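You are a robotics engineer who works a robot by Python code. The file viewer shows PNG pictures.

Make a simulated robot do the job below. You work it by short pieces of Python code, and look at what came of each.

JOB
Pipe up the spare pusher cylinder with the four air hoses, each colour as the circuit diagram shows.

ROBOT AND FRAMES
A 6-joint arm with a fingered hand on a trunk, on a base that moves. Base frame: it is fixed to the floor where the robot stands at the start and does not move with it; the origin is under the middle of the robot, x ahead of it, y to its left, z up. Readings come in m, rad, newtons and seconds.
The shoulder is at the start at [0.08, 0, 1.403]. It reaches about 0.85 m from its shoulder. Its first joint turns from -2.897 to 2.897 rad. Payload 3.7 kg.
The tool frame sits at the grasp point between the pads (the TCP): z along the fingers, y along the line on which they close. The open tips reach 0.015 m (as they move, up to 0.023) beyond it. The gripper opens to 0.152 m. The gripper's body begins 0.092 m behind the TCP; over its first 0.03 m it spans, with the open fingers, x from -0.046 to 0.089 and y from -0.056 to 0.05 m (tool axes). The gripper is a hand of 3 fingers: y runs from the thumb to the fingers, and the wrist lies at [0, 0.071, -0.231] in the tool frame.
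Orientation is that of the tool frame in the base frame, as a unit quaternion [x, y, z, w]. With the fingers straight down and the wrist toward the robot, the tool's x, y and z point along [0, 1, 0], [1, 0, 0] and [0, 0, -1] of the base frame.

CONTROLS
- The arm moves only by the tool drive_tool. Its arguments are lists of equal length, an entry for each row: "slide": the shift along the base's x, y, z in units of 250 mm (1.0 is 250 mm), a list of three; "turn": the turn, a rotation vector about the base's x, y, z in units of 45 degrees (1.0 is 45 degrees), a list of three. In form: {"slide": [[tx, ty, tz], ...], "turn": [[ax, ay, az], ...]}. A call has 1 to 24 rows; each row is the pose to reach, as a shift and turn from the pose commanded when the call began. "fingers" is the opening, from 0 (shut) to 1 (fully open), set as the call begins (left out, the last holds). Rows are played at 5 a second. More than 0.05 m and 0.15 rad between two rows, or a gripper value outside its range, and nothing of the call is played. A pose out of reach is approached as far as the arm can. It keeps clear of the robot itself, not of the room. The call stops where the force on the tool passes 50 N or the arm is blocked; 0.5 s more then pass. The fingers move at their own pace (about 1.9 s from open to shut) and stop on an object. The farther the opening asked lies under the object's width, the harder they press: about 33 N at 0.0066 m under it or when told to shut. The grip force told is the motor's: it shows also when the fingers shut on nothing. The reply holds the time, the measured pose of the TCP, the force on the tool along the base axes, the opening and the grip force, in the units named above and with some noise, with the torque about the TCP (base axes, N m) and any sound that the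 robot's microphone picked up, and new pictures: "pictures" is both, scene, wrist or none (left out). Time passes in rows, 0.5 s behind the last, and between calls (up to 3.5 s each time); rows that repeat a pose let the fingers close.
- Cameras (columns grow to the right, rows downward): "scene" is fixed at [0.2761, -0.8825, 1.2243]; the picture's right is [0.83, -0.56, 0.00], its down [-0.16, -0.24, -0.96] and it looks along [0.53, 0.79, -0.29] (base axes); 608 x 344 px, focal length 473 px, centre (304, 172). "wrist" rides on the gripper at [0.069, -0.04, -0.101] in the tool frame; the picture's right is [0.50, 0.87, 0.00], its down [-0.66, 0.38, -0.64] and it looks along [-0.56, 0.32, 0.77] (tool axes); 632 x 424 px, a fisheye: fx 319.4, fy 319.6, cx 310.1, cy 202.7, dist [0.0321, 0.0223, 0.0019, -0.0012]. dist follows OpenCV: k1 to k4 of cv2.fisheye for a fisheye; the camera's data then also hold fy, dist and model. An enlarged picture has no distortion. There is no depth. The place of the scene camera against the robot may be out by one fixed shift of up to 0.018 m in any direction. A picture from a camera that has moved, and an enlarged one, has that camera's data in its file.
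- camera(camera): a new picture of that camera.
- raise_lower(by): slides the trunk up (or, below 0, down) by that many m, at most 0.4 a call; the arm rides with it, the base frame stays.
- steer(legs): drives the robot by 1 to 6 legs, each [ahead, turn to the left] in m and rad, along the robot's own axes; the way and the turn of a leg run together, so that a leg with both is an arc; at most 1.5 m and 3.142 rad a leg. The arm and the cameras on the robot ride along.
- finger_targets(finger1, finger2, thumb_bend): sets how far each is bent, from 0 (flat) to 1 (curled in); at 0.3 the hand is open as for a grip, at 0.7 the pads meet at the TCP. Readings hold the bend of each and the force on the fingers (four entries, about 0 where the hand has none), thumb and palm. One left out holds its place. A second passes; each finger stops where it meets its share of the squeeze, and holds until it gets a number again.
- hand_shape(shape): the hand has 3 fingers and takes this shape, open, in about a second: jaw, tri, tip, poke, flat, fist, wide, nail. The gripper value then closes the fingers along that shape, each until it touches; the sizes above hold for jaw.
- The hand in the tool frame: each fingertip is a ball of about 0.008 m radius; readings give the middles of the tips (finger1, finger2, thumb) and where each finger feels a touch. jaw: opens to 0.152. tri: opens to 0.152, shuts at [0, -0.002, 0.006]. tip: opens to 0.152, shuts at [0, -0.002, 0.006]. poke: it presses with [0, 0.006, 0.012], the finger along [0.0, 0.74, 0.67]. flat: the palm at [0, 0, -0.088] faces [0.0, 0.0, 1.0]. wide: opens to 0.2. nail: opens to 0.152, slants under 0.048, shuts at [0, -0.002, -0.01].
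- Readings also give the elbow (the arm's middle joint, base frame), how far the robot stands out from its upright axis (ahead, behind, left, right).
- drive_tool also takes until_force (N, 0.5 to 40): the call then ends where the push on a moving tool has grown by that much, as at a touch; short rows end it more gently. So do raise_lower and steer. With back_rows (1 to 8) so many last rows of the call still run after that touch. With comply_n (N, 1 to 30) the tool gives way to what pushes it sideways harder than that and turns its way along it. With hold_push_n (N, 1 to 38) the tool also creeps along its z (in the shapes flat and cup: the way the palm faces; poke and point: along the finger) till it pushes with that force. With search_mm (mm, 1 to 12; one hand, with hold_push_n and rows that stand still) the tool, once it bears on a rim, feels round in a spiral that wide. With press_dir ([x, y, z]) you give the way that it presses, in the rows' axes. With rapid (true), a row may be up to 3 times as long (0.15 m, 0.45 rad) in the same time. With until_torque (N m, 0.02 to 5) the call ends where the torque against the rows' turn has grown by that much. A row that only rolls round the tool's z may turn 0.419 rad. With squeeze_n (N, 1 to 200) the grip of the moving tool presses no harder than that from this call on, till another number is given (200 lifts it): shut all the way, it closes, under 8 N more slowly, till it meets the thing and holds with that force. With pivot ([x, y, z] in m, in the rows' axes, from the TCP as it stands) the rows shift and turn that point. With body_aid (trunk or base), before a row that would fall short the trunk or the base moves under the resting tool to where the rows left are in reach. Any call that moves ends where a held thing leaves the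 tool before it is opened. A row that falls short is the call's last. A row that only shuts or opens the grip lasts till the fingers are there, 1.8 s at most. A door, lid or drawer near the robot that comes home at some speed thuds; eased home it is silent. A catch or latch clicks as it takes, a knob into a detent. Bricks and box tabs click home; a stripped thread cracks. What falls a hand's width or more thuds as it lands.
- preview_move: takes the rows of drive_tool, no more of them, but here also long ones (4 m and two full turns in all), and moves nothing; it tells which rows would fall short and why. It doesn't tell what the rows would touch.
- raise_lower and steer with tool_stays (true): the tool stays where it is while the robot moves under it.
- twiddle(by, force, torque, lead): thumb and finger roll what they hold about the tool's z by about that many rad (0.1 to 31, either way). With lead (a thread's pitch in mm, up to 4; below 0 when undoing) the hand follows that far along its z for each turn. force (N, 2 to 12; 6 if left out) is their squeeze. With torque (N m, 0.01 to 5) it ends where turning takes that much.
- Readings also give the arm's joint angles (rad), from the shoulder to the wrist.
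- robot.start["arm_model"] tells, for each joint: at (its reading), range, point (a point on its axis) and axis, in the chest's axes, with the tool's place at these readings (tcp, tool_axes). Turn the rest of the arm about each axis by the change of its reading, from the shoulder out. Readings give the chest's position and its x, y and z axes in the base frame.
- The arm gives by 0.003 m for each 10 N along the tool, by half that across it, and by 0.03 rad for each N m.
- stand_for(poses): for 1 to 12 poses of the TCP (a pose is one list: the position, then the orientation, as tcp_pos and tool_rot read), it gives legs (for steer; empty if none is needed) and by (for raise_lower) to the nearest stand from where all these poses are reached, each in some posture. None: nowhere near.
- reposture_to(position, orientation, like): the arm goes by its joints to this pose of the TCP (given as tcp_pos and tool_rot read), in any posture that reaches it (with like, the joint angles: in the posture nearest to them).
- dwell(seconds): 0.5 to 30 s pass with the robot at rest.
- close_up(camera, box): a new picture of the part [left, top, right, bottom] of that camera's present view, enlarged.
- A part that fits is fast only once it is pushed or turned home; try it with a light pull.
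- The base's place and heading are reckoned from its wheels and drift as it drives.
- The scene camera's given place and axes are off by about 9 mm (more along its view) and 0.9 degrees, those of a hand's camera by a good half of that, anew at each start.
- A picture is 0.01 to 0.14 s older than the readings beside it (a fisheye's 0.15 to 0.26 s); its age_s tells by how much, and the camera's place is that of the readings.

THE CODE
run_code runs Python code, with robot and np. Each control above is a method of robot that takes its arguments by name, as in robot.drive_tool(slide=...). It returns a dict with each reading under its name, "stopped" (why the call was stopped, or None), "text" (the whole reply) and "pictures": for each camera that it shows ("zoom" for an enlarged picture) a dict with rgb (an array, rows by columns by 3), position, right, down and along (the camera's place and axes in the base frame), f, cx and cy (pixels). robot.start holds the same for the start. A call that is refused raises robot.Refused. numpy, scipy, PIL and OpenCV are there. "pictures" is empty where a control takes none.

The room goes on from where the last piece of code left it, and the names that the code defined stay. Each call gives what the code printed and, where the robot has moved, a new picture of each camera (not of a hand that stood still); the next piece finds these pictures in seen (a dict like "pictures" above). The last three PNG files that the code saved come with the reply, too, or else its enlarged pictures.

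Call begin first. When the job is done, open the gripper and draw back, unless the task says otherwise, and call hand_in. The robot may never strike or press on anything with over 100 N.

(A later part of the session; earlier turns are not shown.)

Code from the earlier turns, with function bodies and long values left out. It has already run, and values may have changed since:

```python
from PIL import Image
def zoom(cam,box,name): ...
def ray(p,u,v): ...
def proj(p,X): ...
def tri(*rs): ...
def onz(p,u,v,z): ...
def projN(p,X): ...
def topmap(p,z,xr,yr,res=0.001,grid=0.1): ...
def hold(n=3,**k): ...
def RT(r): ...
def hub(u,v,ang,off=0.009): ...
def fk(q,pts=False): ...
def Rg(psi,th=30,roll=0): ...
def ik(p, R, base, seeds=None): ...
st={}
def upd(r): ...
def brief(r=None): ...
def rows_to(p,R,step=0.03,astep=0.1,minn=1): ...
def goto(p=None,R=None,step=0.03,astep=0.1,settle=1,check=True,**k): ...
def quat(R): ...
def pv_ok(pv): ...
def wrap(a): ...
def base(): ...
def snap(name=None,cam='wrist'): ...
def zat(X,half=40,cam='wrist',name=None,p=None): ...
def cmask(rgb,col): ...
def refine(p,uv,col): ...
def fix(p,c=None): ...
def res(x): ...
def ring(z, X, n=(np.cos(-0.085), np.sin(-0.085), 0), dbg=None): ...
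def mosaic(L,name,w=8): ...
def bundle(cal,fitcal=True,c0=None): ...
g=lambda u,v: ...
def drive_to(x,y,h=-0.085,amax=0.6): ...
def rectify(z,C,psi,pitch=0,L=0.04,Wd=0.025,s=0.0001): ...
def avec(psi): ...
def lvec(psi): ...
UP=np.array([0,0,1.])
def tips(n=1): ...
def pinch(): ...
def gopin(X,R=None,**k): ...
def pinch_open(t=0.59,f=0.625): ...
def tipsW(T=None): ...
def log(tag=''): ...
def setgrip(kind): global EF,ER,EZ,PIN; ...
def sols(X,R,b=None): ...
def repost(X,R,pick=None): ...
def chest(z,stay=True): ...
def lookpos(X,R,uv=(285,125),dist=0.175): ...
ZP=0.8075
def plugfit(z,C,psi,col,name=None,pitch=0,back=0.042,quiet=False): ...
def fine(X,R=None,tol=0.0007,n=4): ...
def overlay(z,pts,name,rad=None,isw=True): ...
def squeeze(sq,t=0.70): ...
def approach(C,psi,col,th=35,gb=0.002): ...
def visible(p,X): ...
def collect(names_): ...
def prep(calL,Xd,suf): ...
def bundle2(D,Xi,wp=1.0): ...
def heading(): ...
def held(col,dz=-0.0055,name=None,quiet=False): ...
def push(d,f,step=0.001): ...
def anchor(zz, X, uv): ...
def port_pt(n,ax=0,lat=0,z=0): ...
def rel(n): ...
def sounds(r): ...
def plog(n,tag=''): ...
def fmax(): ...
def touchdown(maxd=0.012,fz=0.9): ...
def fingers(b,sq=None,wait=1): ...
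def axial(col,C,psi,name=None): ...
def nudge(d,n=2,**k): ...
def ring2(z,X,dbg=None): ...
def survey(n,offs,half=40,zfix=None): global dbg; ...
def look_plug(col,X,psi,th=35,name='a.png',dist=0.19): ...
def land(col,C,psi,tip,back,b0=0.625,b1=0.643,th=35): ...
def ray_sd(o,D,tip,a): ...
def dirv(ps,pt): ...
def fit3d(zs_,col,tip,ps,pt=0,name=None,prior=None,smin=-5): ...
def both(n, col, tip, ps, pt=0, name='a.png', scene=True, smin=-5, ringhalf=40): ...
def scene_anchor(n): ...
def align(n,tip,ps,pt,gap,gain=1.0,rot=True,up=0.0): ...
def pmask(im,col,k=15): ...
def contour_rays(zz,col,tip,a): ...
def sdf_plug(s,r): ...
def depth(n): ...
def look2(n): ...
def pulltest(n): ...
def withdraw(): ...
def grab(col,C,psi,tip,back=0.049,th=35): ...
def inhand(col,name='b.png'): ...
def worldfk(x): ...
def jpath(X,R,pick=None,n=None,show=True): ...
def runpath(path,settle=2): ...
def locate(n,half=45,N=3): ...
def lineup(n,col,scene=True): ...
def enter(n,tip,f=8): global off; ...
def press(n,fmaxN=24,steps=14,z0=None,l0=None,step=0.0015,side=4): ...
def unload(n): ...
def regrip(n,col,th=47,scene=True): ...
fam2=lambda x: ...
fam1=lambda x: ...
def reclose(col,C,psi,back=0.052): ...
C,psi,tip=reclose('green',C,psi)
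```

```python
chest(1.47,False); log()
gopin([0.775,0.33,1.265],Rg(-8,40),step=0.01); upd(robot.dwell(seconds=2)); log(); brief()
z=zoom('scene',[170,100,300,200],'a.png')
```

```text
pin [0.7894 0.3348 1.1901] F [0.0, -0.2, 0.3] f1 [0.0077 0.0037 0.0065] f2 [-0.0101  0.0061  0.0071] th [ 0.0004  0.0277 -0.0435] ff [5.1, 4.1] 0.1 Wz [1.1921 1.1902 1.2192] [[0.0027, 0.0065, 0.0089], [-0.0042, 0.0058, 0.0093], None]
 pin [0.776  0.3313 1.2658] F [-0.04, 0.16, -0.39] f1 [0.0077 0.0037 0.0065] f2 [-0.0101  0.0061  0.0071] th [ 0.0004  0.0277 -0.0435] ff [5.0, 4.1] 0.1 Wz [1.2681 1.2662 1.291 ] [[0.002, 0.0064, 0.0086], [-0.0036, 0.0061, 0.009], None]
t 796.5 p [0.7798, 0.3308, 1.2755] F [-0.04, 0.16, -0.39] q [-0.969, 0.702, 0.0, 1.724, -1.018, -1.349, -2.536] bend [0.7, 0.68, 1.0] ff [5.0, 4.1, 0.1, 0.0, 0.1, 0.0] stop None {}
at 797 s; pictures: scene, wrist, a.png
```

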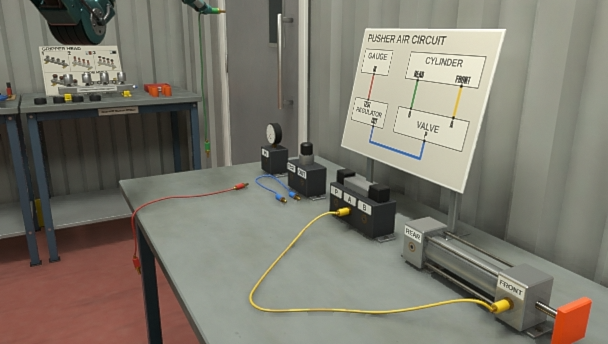

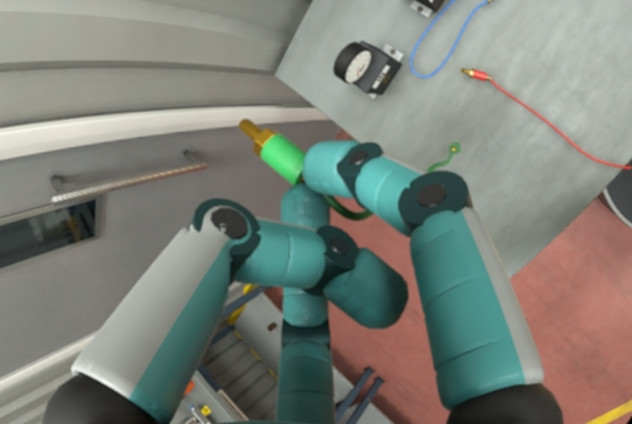

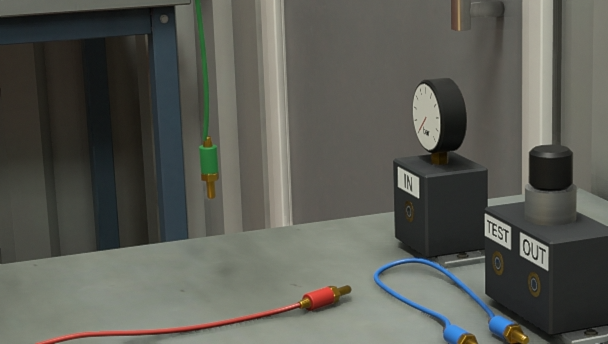

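```python
for X,ps,th in [([0.76,0.15,1.25],-28,45),([0.745,-0.02,1.24],-50,45),([0.75,-0.2,1.05],-62,45),([0.76,-0.3,0.95],-60,45)]:
    print([np.round(x,2).tolist() for x in sols(X,Rg(ps,th))])
gopin([0.76,0.15,1.255],Rg(-28,45),step=0.012,astep=0.04); log()
gopin([0.745,-0.02,1.24],Rg(-52,45),step=0.012,astep=0.04); upd(robot.dwell(seconds=2)); log(); brief()
```

```text
[[-0.79, 0.47, 2.05, -1.19, -1.41, -2.57]]
[[-0.47, 0.4, 2.13, -1.25, -1.46, -2.56]]
[[-0.02, 0.2, 1.63, -1.31, -1.04, -1.92]]
[[0.25, 0.32, 1.07, -1.66, -0.69, -1.38], [0.25, 0.32, 1.07, 1.48, 0.69, 1.76]]
 pin [0.7587 0.1483 1.2567] F [0.2, -0.3, -0.4] f1 [0.0077 0.0037 0.0065] f2 [-0.0101  0.0061  0.0071] th [ 0.0004  0.0277 -0.0435] ff [5.0, 4.1] 0.1 Wz [1.2595 1.2574 1.2778] [[0.001, 0.0063, 0.0086], [-0.0036, 0.0064, 0.0089], None]
STOPPED stopped in row 8: the held thing left the tool; the commanded pose is now the measured one
 pin [0.7523 0.0772 1.2489] F [-0.05, -0.05, 0.13] f1 [0.0083 0.0043 0.0076] f2 [-0.0063  0.0042  0.0061] th [ 0.      0.028  -0.0449] ff [0.1, 0.0] 0.0 Wz [1.2505 1.2516 1.2709] 
t 807.9 p [0.7546, 0.0754, 1.2589] F [-0.05, -0.05, 0.13] q [-0.667, 0.436, 0.0, 2.105, -1.234, -1.454, -2.578] bend [0.69, 0.7, 1.0] ff [0.1, 0.0, 0.1, 0.0, 0.0, 0.0] stop None {}
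at 808 s; pictures: scene, wrist
```

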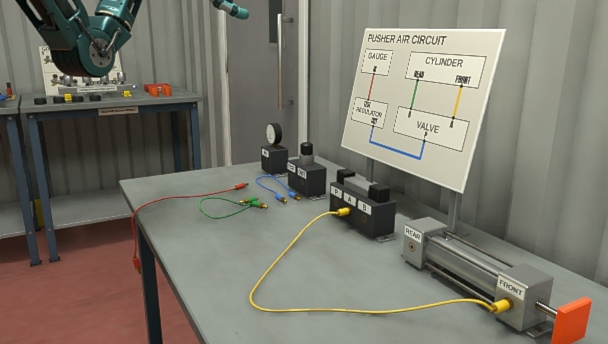

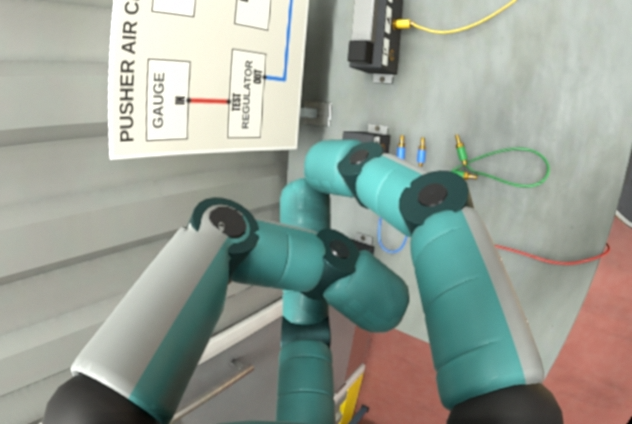

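```python
fingers(0.625,20)
gopin([0.72,-0.02,1.10],Rg(-50,40)); chest(1.36,False); tips(); brief()
p=snap(); z=zat([0.73,0.1,0.805],110,name='a.png')
Image.fromarray(topmap(fix(z),0.805,(0.6,0.9),(-0.05,0.25),0.0005,0.05)).save('b.png')
zs=zoom('scene',[185,175,295,230],'c.png')
```

```text
t 816.0 p [0.7228, -0.0223, 0.9984] F [-0.37, -0.25, 0.02] q [-0.464, 0.134, 0.0, 1.965, -1.248, -1.372, -2.166] bend [0.62, 0.62, 1.0] ff [0.1, 0.0, 0.1, 0.0, 0.0, 0.0] stop None {}
at 816 s; pictures: scene, wrist, a.png, b.png, c.png
```

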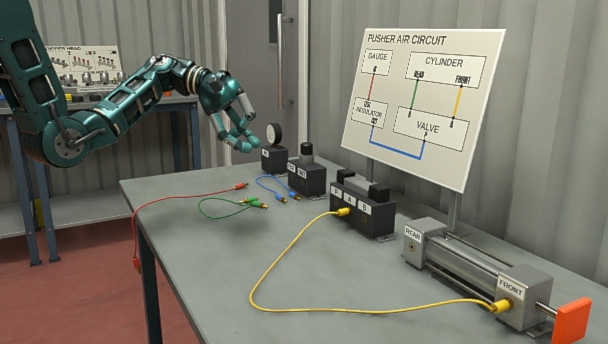

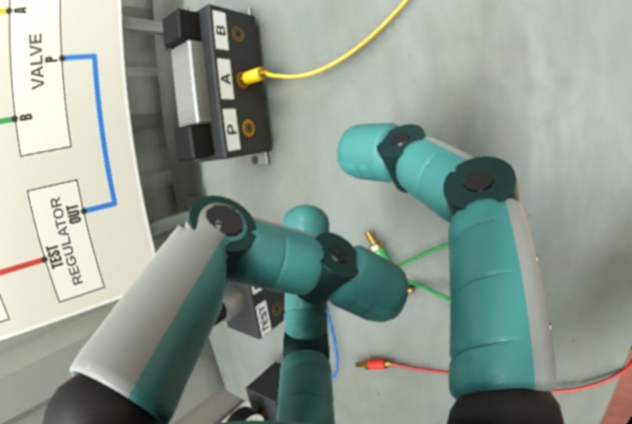

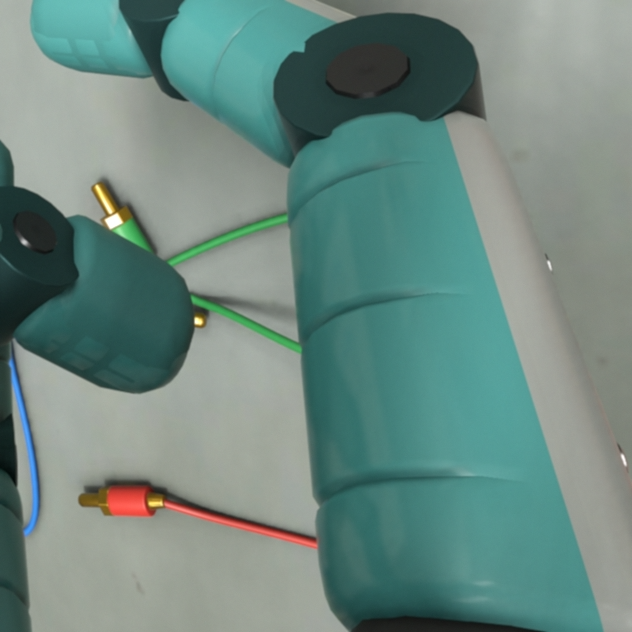

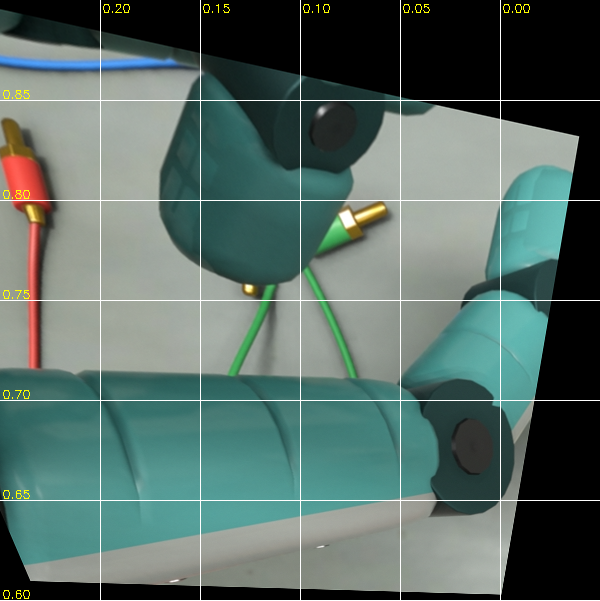

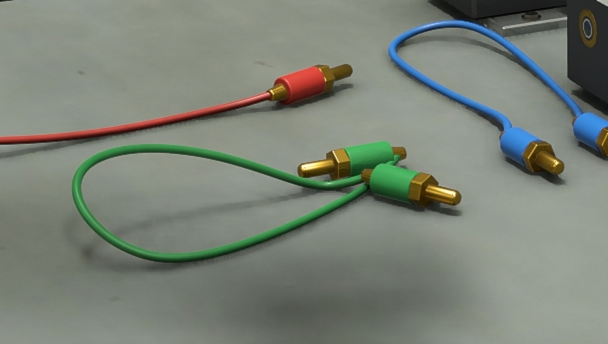

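```python
X=np.array([0.785,0.095,ZP]); R=Rg(-66,35); print([np.round(x,2) for x in sols([0.783,0.088,0.81],R,base()[:3]+(1.25,))])
goto(lookpos(X,R,(290,115),0.21)+UP*0.1,R); chest(1.26,False); tips(); brief()
z=zat(X,100,name='a.png'); Image.fromarray(topmap(fix(z),ZP,(0.72,0.86),(0.03,0.17),0.0002,0.02)).save('b.png')
C,psi,tip=plugfit(z,[0.785,0.085,ZP],-67,'green','c.png')
```

```text
[array([-0.63,  0.59,  1.04, -1.31, -1.69, -1.61])]
t 820.1 p [0.7505, 0.1408, 0.8797] F [0.17, -0.09, 0.03] q [-0.759, 0.599, 0.0, 1.211, -1.363, -1.855, -1.749] bend [0.62, 0.62, 1.0] ff [0.0, 0.1, 0.1, 0.0, 0.0, 0.0] stop None {}
plug C [0.7832 0.0839 0.8075] psi -66.5 tip [0.7962 0.0541 0.8075] w stem 6.36 body 14.39 n 95/169
at 820 s; pictures: scene, wrist, a.png, b.png, c.png
```

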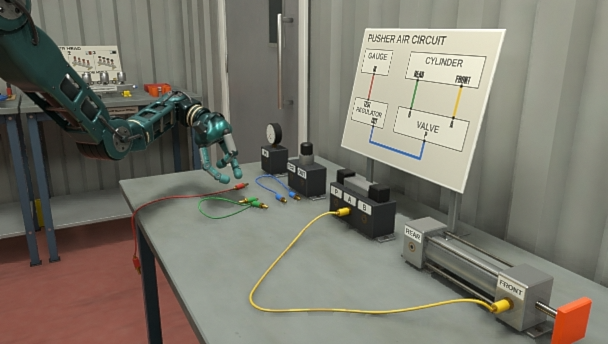

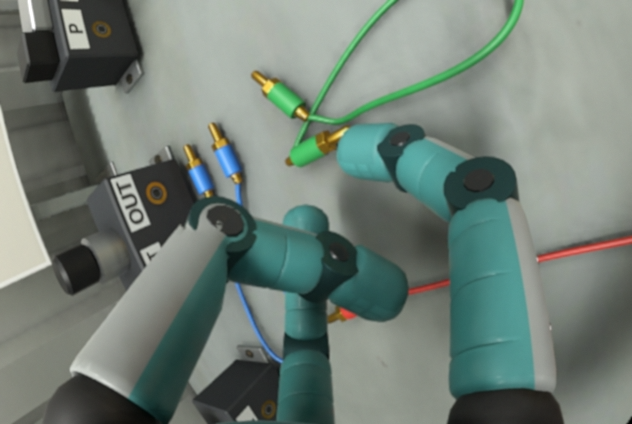

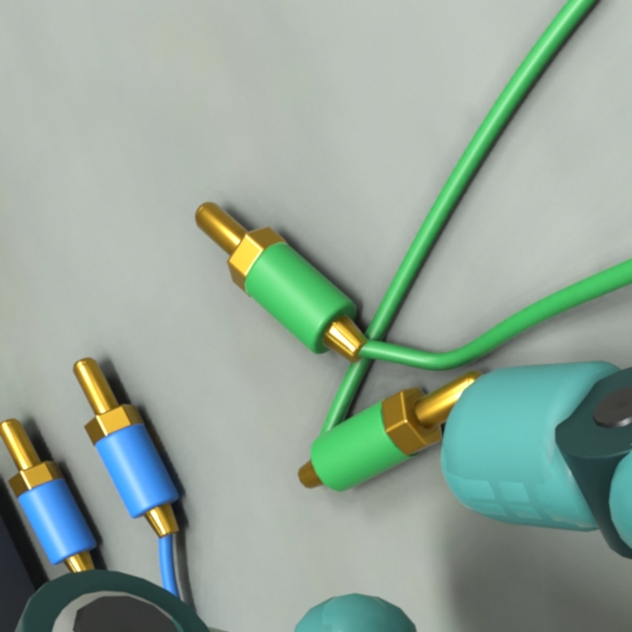

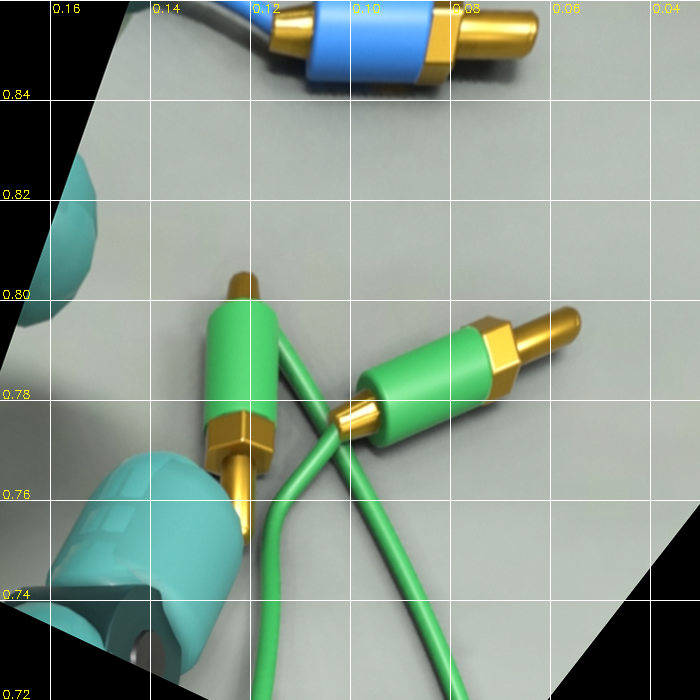

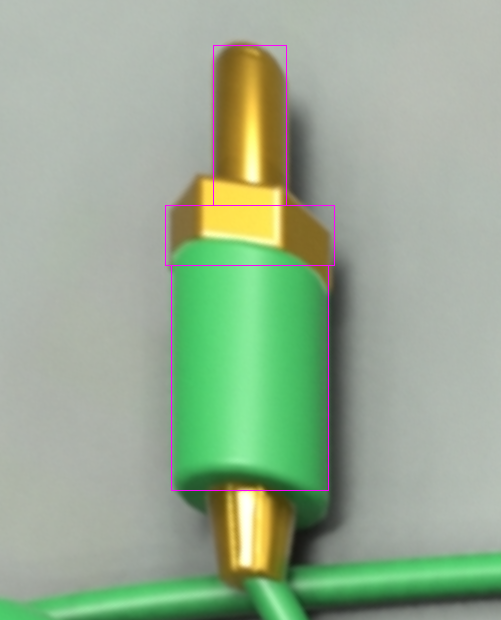

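```python
def grab_body(col,C,psi,tip,back=0.035,th=35):
    C,psi,tip,za=land(col,C,psi,tip,back,th=th,b1=0.64)
    fingers(0.70,8,2); log('light'); nudge([0,0,-0.0015],1); log('down'); fingers(0.70,15); log('sq')
    C,psi,tip,ax,lat,zb=axial(col,C,psi); Image.fromarray(np.hstack([za['rgb'],zb['rgb']])).save('a.png'); return C,psi,tip
C,psi,tip=grab_body('green',C,psi,tip,0.033)
nudge([0,0,0.012],4); log('lift')
```

```text
PIN behind tip 31.0 mm, rear lateral -1.1 mm, yaw -0.5
PIN behind tip 30.9 mm, rear lateral -1.1 mm, yaw -0.5
PIN behind tip 31.7 mm, rear lateral -0.5 mm, yaw -0.5
down pin [0.782  0.0866 0.8107] F [0.12, 0.25, 1.24] f1 [0.017  0.0096 0.006 ] f2 [-0.0171  0.0099  0.0059] th [-0.0001  0.0297 -0.0397] ff [1.4, 0.1] 0.1 Wz [0.8097 0.8096 0.8356] [[0.013, 0.0135, 0.0164], None, None]
PIN behind tip 32.2 mm, rear lateral -0.6 mm, yaw -1.6
PIN behind tip 32.2 mm, rear lateral 0.4 mm, yaw -2.2
PIN behind tip 32.5 mm, rear lateral 0.7 mm, yaw -2.5
light pin [0.7813 0.0867 0.8111] F [0.92, 0.53, 2.27] f1 [0.0152 0.0088 0.0072] f2 [-0.0111  0.007   0.0084] th [-0.0002  0.0303 -0.0389] ff [2.4, 3.4] 0.1 Wz [0.8096 0.8096 0.835 ] [[0.009, 0.0101, 0.0101], [-0.0075, 0.0084, 0.0124], None]
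NUDGE stopped in row 3: the held thing left the tool; the commanded pose is now the measured one {'stopped in row 3': 'the held thing left the tool; the commanded pose is now the measured one'}
down pin [0.7811 0.0869 0.8113] F [0.22, -0.09, 4.19] f1 [0.0155 0.0085 0.0068] f2 [-0.0111  0.007   0.0084] th [ 0.0002  0.03   -0.0405] ff [2.0, 2.7] 0.0 Wz [0.8103 0.8098 0.8367] [[0.0094, 0.0091, 0.0082], [-0.0066, 0.0091, 0.011], None]
sq pin [0.7823 0.087  0.8123] F [0.19, 0.77, 3.41] f1 [0.0165 0.0094 0.008 ] f2 [-0.01    0.0055  0.0069] th [ 0.0002  0.03   -0.0405] ff [9.4, 5.8] 0.0 Wz [0.8097 0.8129 0.8375] [[0.0107, 0.0099, 0.0119], [-0.0042, 0.0067, 0.0076], None]
PIN behind tip 35.6 mm, rear lateral -1.8 mm, yaw -7.3
lift pin [0.7828 0.0879 0.8227] F [-0.07, -0.24, -0.7] f1 [0.0195 0.0107 0.0099] f2 [-0.0049  0.0037  0.0066] th [ 0.0005  0.0293 -0.0392] ff [4.3, 4.3] 0.1 Wz [0.8178 0.8246 0.8474] [[0.0136, 0.0102, 0.0105], [0.0002, 0.0045, 0.0064], None]
at 847 s; pictures: scene, wrist, a.png
```

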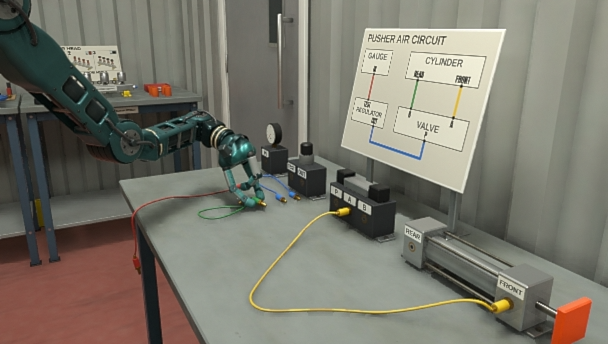

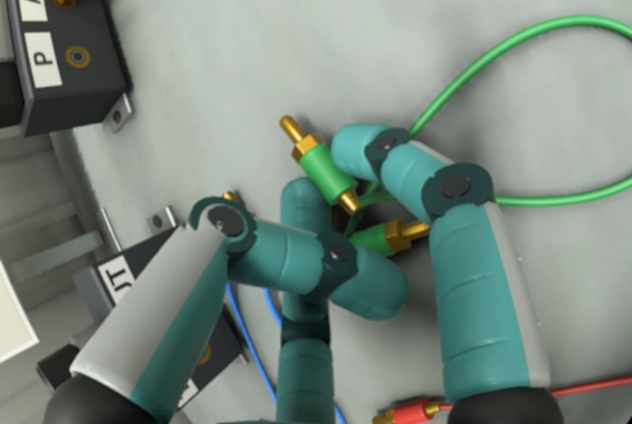

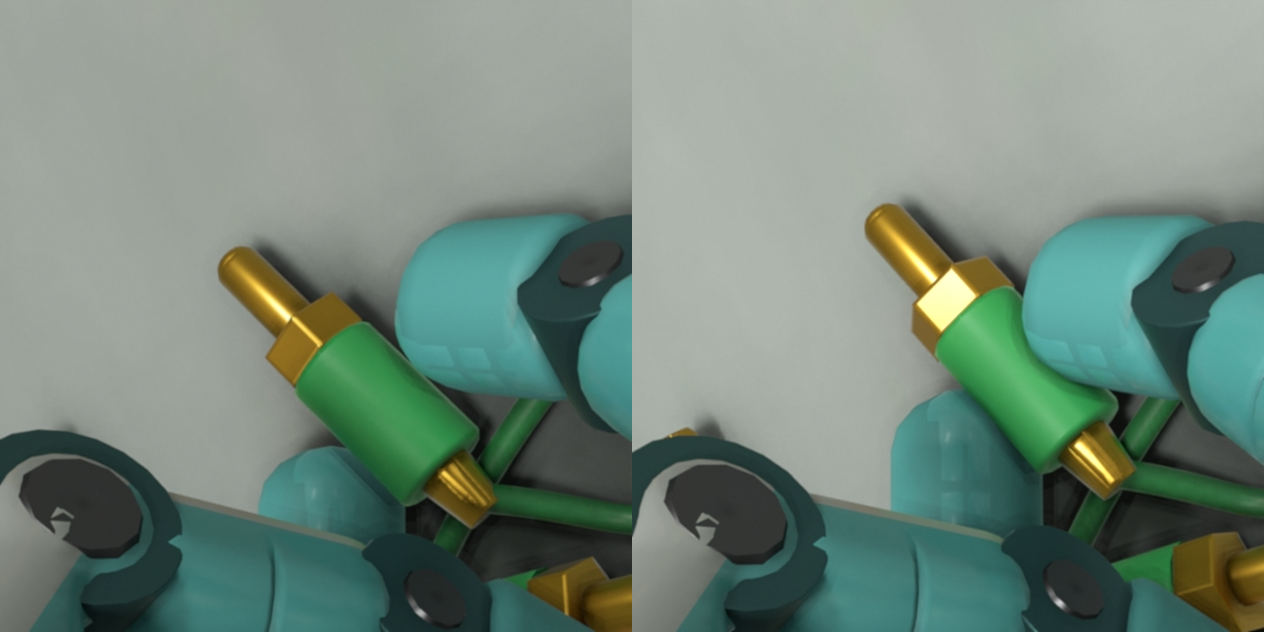

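```python
gopin(pinch()+np.array([0.004,-0.012,0.0]),step=0.004); touchdown(0.016); log('down')
fingers(0.63,30); nudge([0,0,0.006],2); tips()
z=zat(pinch()+0.01*avec(psi),95,name='b.png'); C,psi,tip=plugfit(z,C+np.array([0.004,-0.012,0]),psi,'green')
def grab_body(col,C,psi,tip,back=0.035,th=35):
    C,psi,tip,za=land(col,C,psi,tip,back,th=th,b1=0.64)
    fingers(0.655,30); log(); touchdown(fz=0.7); log('down')
    fingers(0.668); log(); fingers(0.68); log('sq')
    C,psi,tip,ax,lat,zb=axial(col,C,psi); Image.fromarray(np.hstack([za['rgb'],zb['rgb']])).save('a.png'); return C,psi,tip
C,psi,tip=grab_body('green',C,psi,tip,0.034)
nudge([0,0,0.012],4); log('lift')
```

```text
down pin [0.7874 0.0741 0.8155] F [-0.54, -0.25, 1.18] f1 [0.0174 0.0099 0.0104] f2 [-0.0101  0.0061  0.0086] th [ 0.      0.0305 -0.0401] ff [3.6, 2.7] 0.0 Wz [0.8107 0.8143 0.8402] [[0.0108, 0.0114, 0.0114], [-0.0035, 0.0066, 0.0091], None]
plug C [0.7866 0.0717 0.8075] psi -71.5 tip [0.7969 0.0409 0.8075] w stem 6.46 body 0.00 n 95/0
PIN behind tip 34.0 mm, rear lateral -0.7 mm, yaw -0.8
PIN behind tip 34.0 mm, rear lateral -0.7 mm, yaw -0.8
down pin [0.786  0.0723 0.8107] F [-0.18, 0.47, 2.47] f1 [0.0181 0.0105 0.0058] f2 [-0.0158  0.0084  0.0056] th [-0.0001  0.0303 -0.0401] ff [1.2, 1.3] 0.0 Wz [0.8093 0.8107 0.8355] [[0.0147, 0.0133, 0.0147], [-0.0121, 0.0128, 0.0159], None]
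PIN behind tip 34.0 mm, rear lateral -0.7 mm, yaw -1.0
 pin [0.7859 0.0724 0.8113] F [-0.22, 0.01, 0.85] f1 [0.0172 0.0099 0.0052] f2 [-0.0155  0.009   0.0058] th [ 0.      0.0302 -0.0396] ff [1.5, 0.1] 0.0 Wz [0.8108 0.8108 0.8357] [[0.0136, 0.013, 0.0151], None, None]
down pin [0.7864 0.0723 0.8109] F [-0.25, -0.13, 1.39] f1 [0.0212 0.0113 0.0038] f2 [-0.0155  0.009   0.0058] th [ 0.0006  0.0296 -0.0388] ff [2.3, 0.2] 0.0 Wz [0.8107 0.8104 0.835 ] [[0.016, 0.0152, 0.014], None, None]
 pin [0.7861 0.0735 0.8123] F [-1.12, 0.65, 2.61] f1 [0.0102 0.0061 0.0072] f2 [-0.0172  0.0104  0.0069] th [ 0.0003  0.0304 -0.0383] ff [2.3, 7.5] 0.1 Wz [0.8123 0.8101 0.8356] [[0.0045, 0.0077, 0.0091], [-0.0128, 0.0117, 0.0141], None]
sq pin [0.7853 0.0726 0.8118] F [-1.65, 0.22, 3.48] f1 [0.0095 0.0056 0.0085] f2 [-0.0163  0.0092  0.0061] th [ 0.0003  0.0304 -0.0383] ff [6.6, 3.8] 0.0 Wz [0.811  0.8109 0.835 ] [[0.0056, 0.0091, 0.0132], [-0.0104, 0.0091, 0.0081], None]
PIN behind tip 36.9 mm, rear lateral 1.7 mm, yaw 14.9
NUDGE stopped in row 6: the held thing left the tool; the commanded pose is now the measured one {'stopped in row 6': 'the held thing left the tool; the commanded pose is now the measured one'}
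lift pin [0.787  0.0715 0.8233] F [-0.11, 0.06, -0.06] f1 [0.0136 0.0083 0.0039] f2 [-0.0111  0.0059  0.0057] th [ 0.0003  0.0304 -0.0383] ff [0.0, 0.1] 0.0 Wz [0.8247 0.8246 0.8465]
at 880 s; pictures: scene, wrist, b.png, a.png
```

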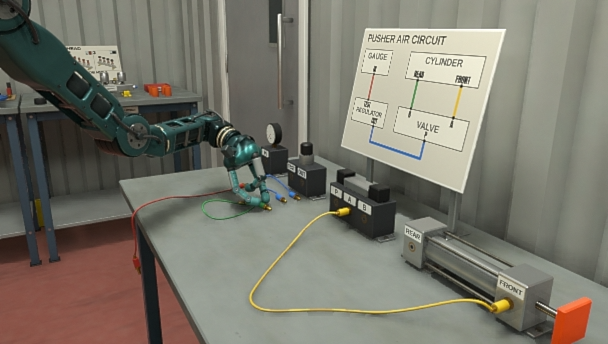

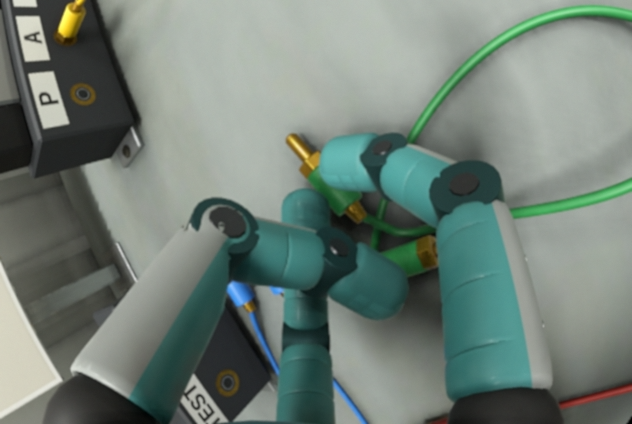

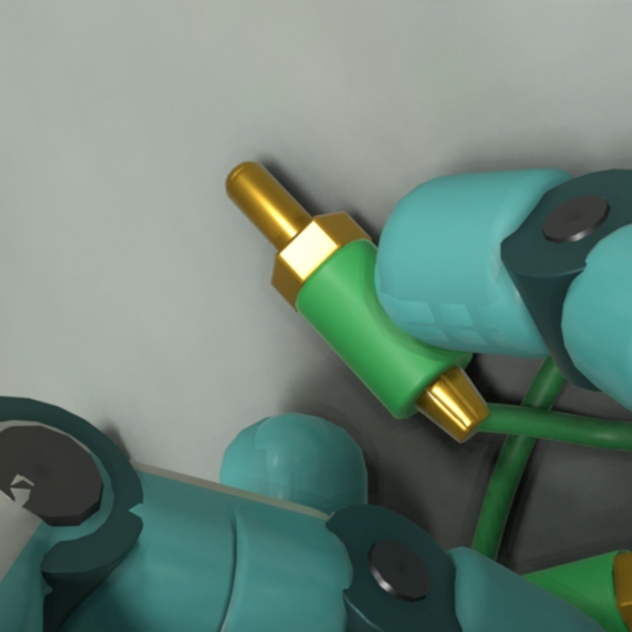

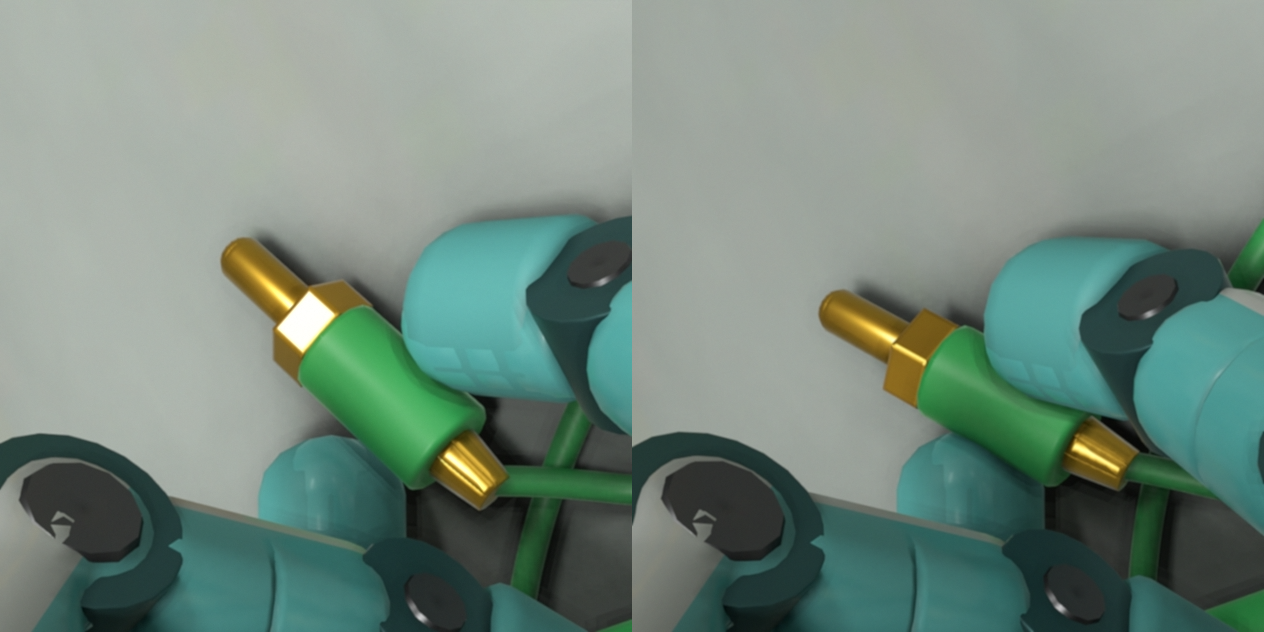

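```python
def fsum(): return sum(st['r']['finger forces'][:2])
def touchdown(maxd=0.012,fz=None):
    z0=pinch()[2]; zt=None
    for i in range(22):
        f=fsum(); h=tipsW()[:2,2].mean()
        if f>1.3: zt=pinch()[2]; nudge([0,0,min(0.0015,0.0005*f)],1)
        elif f>0.25 or (zt is not None and pinch()[2]<zt+0.0006): return
        elif z0-pinch()[2]>maxd: return
        else: nudge([0,0,-0.002 if h>0.8135 else -0.0006],1)
def nudge(d,n=2,**k):
    d=np.array(d,float)
    r=upd(robot.drive_tool(slide=[[float(x) for x in d*min(1,(i+1)/n)/0.25] for i in range(n+2)],turn=[[0,0,0]]*(n+2),**k))
    if r['stopped'] or sounds(r): print('NUDGE',r['stopped'] or sounds(r))
    return r
def land(col,C,psi,tip,back,b0=0.625,b1=0.643,th=35,tol=0.001):
    R=Rg(psi,th); G=tip-back*avec(psi); G[2]=max(0.824,min(0.835,pinch()[2]))
    fingers(b0,12); gopin(G,R,step=0.012); G[2]=0.819; gopin(G,R,step=0.006,settle=2)
    C,psi,tip,ax,lat,z=axial(col,C,psi)
    if abs(psi-heading())>2: gopin(pinch(),Rg(psi,th),settle=2); C,psi,tip,ax,lat,z=axial(col,C,psi)
    for i in range(4):
        e=(ax-back)*avec(psi)+lat*lvec(psi)
        if np.abs(e).max()<0.0011: break
        nudge(e); C,psi,tip,ax,lat,z=axial(col,C,psi)
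    fingers(b1,12); touchdown()
    for i in range(4):
        C,psi,tip,ax,lat,z=axial(col,C,psi); e=(ax-back)*avec(psi)+lat*lvec(psi)
        if abs(ax-back)<tol and abs(lat)<0.0013 or i==3: break
        nudge(e+UP*0.0008,1); touchdown()
    log('down')
    return C,psi,tip,z
def grab_body(col,C,psi,tip,back=0.035,th=35):
    C,psi,tip,za=land(col,C,psi,tip,back,th=th,b1=0.643,tol=0.003)
    fingers(0.70,5,3); log('light'); fingers(0.70,13); log('sq')
    C,psi,tip,ax,lat,zb=axial(col,C,psi); Image.fromarray(np.hstack([za['rgb'],zb['rgb']])).save('a.png'); return C,psi,tip
fingers(0.625,12); z=zat(pinch()+0.01*avec(psi)-0.012*UP,95); C,psi,tip=plugfit(z,C,psi-8,'green')
C,psi,tip=grab_body('green',C,psi,tip,0.034)
nudge([0,0,0.012],4); log('lift')
```

```text
plug C [0.7918 0.0732 0.8075] psi -78.3 tip [0.7984 0.0414 0.8075] w stem 6.69 body 14.67 n 95/169
PIN behind tip 32.9 mm, rear lateral -2.8 mm, yaw -0.2
PIN behind tip 35.0 mm, rear lateral 0.4 mm, yaw -0.1
PIN behind tip 35.1 mm, rear lateral -0.3 mm, yaw -0.5
down pin [0.7893 0.076  0.811 ] F [-0.06, -0.19, 0.87] f1 [0.0171 0.0101 0.0065] f2 [-0.0166  0.0103  0.0052] th [-0.0009  0.0289 -0.0399] ff [0.5, 0.1] 0.0 Wz [0.8092 0.8103 0.8365] [[0.0128, 0.0131, 0.0161], None, None]
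light pin [0.7894 0.0761 0.8109] F [0.1, 0.55, -0.15] f1 [0.0141 0.008  0.0078] f2 [-0.0137  0.0076  0.0067] th [ 0.0003  0.0297 -0.0404] ff [1.0, 1.2] 0.0 Wz [0.8093 0.8105 0.8364] [[0.0076, 0.0086, 0.0065], [-0.0081, 0.0095, 0.0088], None]
sq pin [0.7891 0.0742 0.8124] F [-0.41, 0.25, 2.59] f1 [0.0125 0.0079 0.0078] f2 [-0.014   0.0082  0.0077] th [ 0.0003  0.0288 -0.0397] ff [3.8, 4.0] 0.0 Wz [0.8108 0.8108 0.8378] [[0.0081, 0.0091, 0.0103], [-0.0079, 0.0093, 0.0107], None]
PIN behind tip 37.5 mm, rear lateral -0.1 mm, yaw 0.4
lift pin [0.7895 0.0744 0.8222] F [0.12, 0.1, 0.05] f1 [0.0125 0.0079 0.0078] f2 [-0.014   0.0082  0.0077] th [ 0.0003  0.0288 -0.0397] ff [2.1, 2.1] 0.0 Wz [0.8207 0.8206 0.8476] [[0.0071, 0.0073, 0.0093], [-0.0072, 0.0084, 0.0094], None]
at 900 s; pictures: scene, wrist, a.png
```

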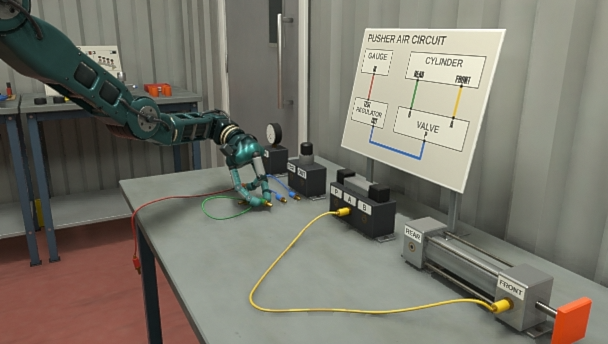

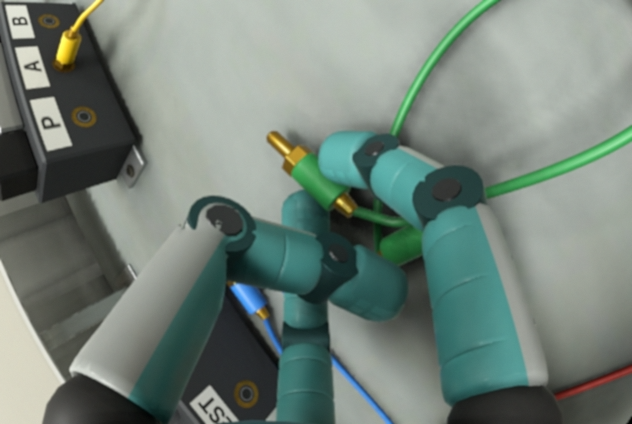

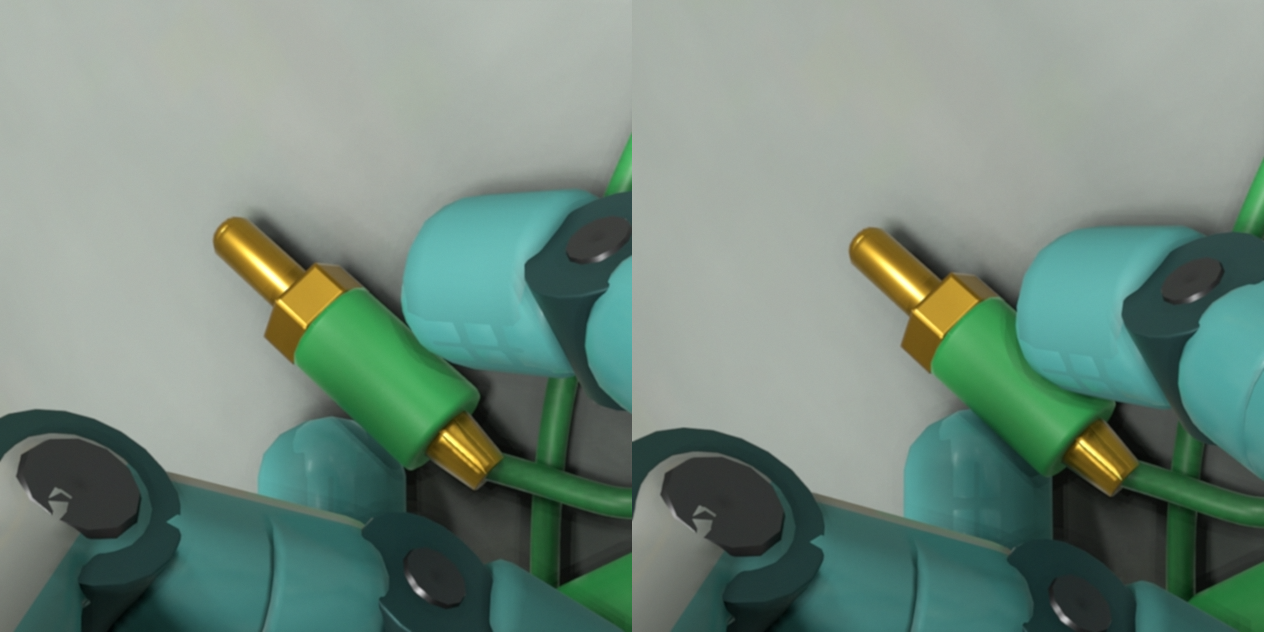

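```python
gopin([0.78,0.05,0.88],Rg(-55,35),step=0.008,astep=0.05); log()
chest(1.36,False); log()
gopin([0.77,-0.08,1.02],Rg(-55,35),step=0.008,astep=0.05); log(); zoom('scene',[170,120,400,260],'a.png')
```

```text
pin [0.7792 0.0495 0.8821] F [-0.7, -0.4, -0.4] f1 [0.0143 0.008  0.0079] f2 [-0.014   0.0082  0.0077] th [-0.0004  0.0305 -0.0399] ff [2.1, 2.0] 0.0 Wz [0.8805 0.8805 0.9067] [[0.0069, 0.0084, 0.0087], [-0.0069, 0.0089, 0.0093], None]
 pin [0.7801 0.0509 0.9781] F [0.7, 0.3, -0.1] f1 [0.0143 0.008  0.0079] f2 [-0.014   0.0082  0.0077] th [-0.0002  0.0286 -0.0403] ff [2.1, 2.1] 0.1 Wz [0.9765 0.9765 1.0041] [[0.0068, 0.0086, 0.0091], [-0.0069, 0.0088, 0.01], None]
 pin [ 0.769  -0.0806  1.0218] F [-0.5, 0.1, 0.2] f1 [0.0143 0.008  0.0079] f2 [-0.014   0.0082  0.0077] th [-0.0002  0.0286 -0.0403] ff [2.0, 2.2] 0.0 Wz [1.0201 1.0202 1.0478] [[0.0073, 0.0093, 0.0094], [-0.0067, 0.0085, 0.0101], None]
at 908 s; pictures: scene, wrist, a.png
```

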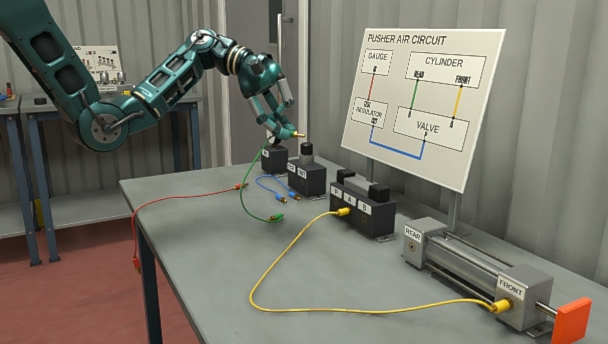

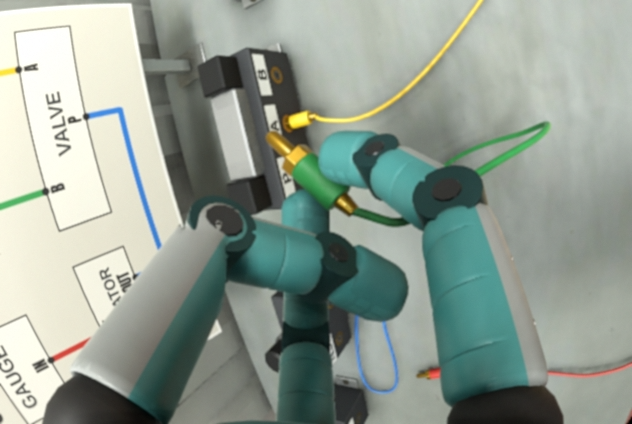

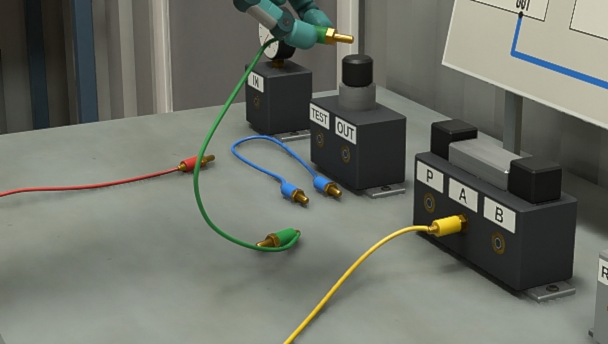

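```python
gopin([0.73,-0.25,0.97],Rg(-65,35),step=0.008,astep=0.05); log(); a1=zoom('scene',[200,150,400,263],'a.png')
gopin([0.70,-0.35,0.93],Rg(-75,35),step=0.008,astep=0.05); log(); brief(); a2=zoom('scene',[200,150,400,263],'b.png')
```

```text
pin [ 0.7313 -0.2511  0.9685] F [0.6, -0.2, 0.3] f1 [0.0143 0.008  0.0079] f2 [-0.014   0.0082  0.0077] th [ 0.0006  0.0292 -0.0405] ff [2.2, 2.1] 0.1 Wz [0.9668 0.9668 0.9946] [[0.0079, 0.0093, 0.009], [-0.0071, 0.0085, 0.01], None]
 pin [ 0.6985 -0.3508  0.9308] F [-0.3, -0.8, -0.4] f1 [0.0143 0.008  0.0079] f2 [-0.014   0.0082  0.0077] th [ 0.      0.0299 -0.0398] ff [2.0, 2.1] 0.0 Wz [0.9292 0.9291 0.9553] [[0.007, 0.0087, 0.0101], [-0.007, 0.009, 0.0103], None]
t 917.6 p [0.6997, -0.3552, 0.9402] F [-0.3, -0.8, -0.4] q [0.375, 0.344, 0.0, 1.501, -1.044, -0.981, -2.108] bend [0.65, 0.65, 1.0] ff [2.0, 2.1, 0.1, 0.1, 0.0, 0.1] stop None {}
at 918 s; pictures: scene, wrist, a.png, b.png
```

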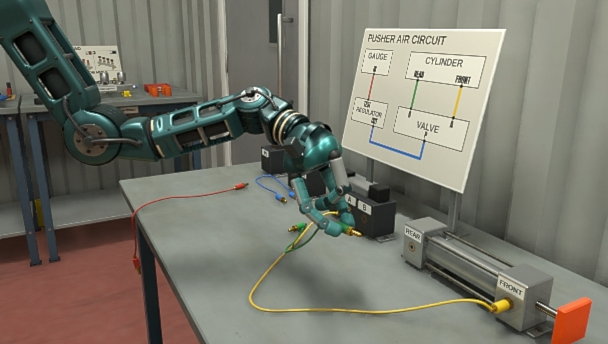

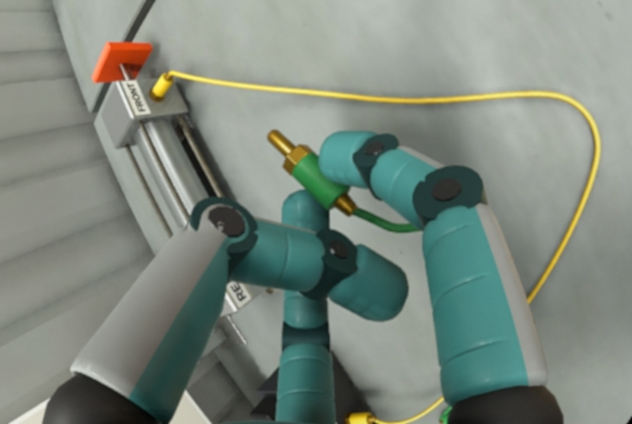

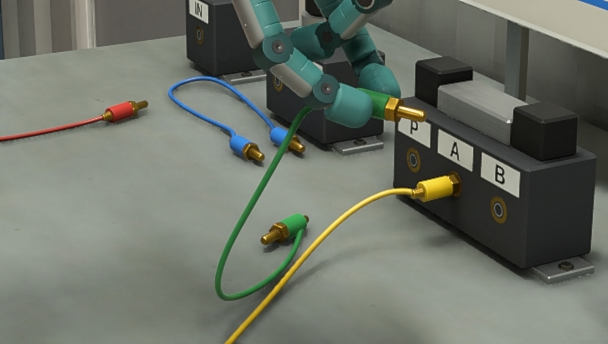

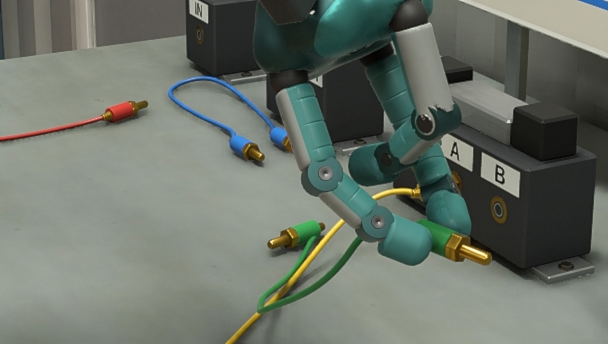

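```python
gopin([0.75,-0.2,1.0],Rg(-62,35),step=0.008,astep=0.05); log()
chest(1.46,False); log()
gopin([0.765,-0.09,1.17],Rg(-52,40),step=0.006,astep=0.04); log(); a1=zoom('scene',[200,150,400,263],'a.png')
gopin([0.765,-0.09,1.225],Rg(-52,40),step=0.004); upd(robot.dwell(seconds=2)); log(); brief(); a2=zoom('scene',[200,150,400,263],'b.png')
```

```text
pin [ 0.75   -0.1985  0.9994] F [-0.7, 0.5, -0.6] f1 [0.0143 0.008  0.0079] f2 [-0.014   0.0082  0.0077] th [ 0.0009  0.0287 -0.04  ] ff [2.1, 2.1] 0.1 Wz [0.9977 0.9978 1.0251] [[0.0076, 0.0093, 0.0093], [-0.0078, 0.009, 0.0097], None]
 pin [ 0.7492 -0.1975  1.0986] F [0.2, 0.2, -0.8] f1 [0.0143 0.008  0.0079] f2 [-0.014   0.0082  0.0077] th [ 0.0009  0.0287 -0.04  ] ff [2.0, 2.0] 0.0 Wz [1.0969 1.097  1.1243] [[0.0067, 0.0087, 0.0093], [-0.008, 0.009, 0.0105], None]
 pin [ 0.7668 -0.0895  1.1703] F [0.1, -0.8, -0.5] f1 [0.0143 0.008  0.0079] f2 [-0.014   0.0082  0.0077] th [ 0.0009  0.0287 -0.04  ] ff [2.0, 2.0] 0.0 Wz [1.1688 1.1688 1.1924] [[0.0071, 0.0088, 0.0092], [-0.0074, 0.0082, 0.0101], None]
STOPPED stopped in row 14: the held thing left the tool; the commanded pose is now the measured one
 pin [ 0.7648 -0.09    1.2188] F [0.1, 0.28, -0.01] f1 [0.0107 0.0063 0.0065] f2 [-0.0111  0.0062  0.0067] th [-0.0005  0.0294 -0.0432] ff [0.1, 0.1] 0.1 Wz [1.2195 1.2194 1.2426] 
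t 935.1 p [0.7671, -0.093, 1.2285] F [0.1, 0.28, -0.01] q [-0.237, 0.438, 0.0, 2.086, -1.035, -1.422, -2.609] bend [0.68, 0.67, 1.0] ff [0.1, 0.1, 0.1, 0.1, 0.1, 0.0] stop None {}
at 935 s; pictures: scene, wrist, a.png, b.png
```

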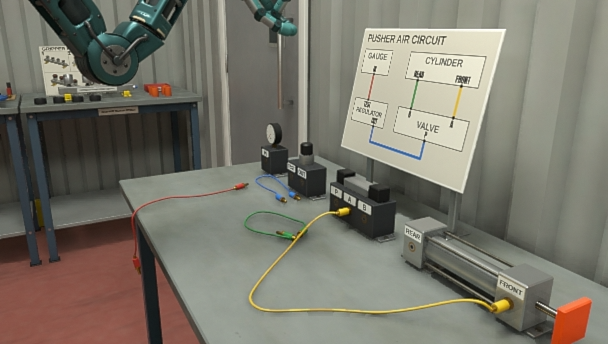

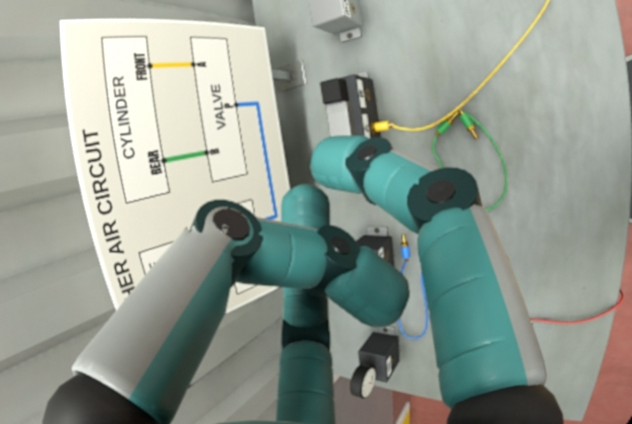

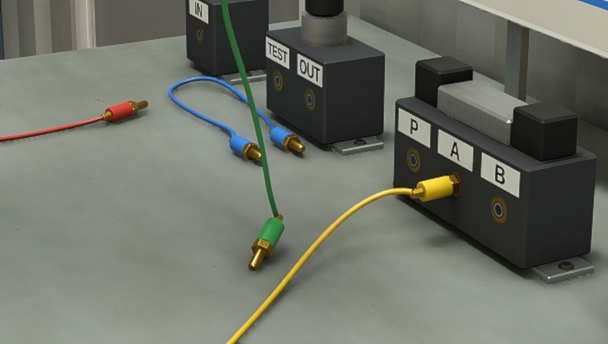

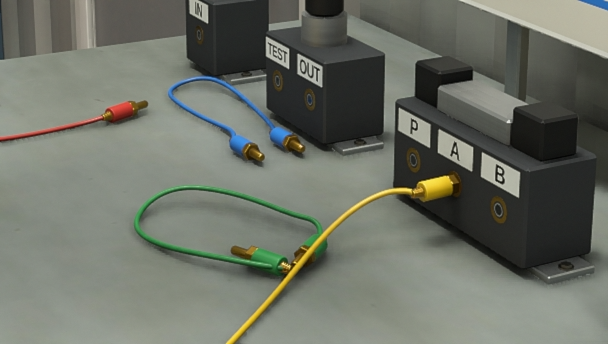

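```python
fingers(0.625,20)
X=np.array([0.745,-0.09,ZP]); R=Rg(-55,35)
goto(lookpos(X,R,(290,115),0.23)+UP*0.17,R); chest(1.29,False); tips(); brief()
z=zat(X,110,name='a.png'); Image.fromarray(topmap(fix(z),ZP,(0.66,0.84),(-0.18,0.0),0.00025,0.02)).save('b.png')
zs=zoom('scene',[240,200,330,251],'c.png')
```

```text
t 942.6 p [0.693, -0.0517, 0.8963] F [-0.1, -0.05, 0.01] q [-0.387, 0.073, 0.0, 1.986, -1.182, -1.415, -2.138] bend [0.62, 0.62, 1.0] ff [0.0, 0.0, 0.0, 0.0, 0.0, 0.0] stop None {}
at 943 s; pictures: scene, wrist, a.png, b.png, c.png
```

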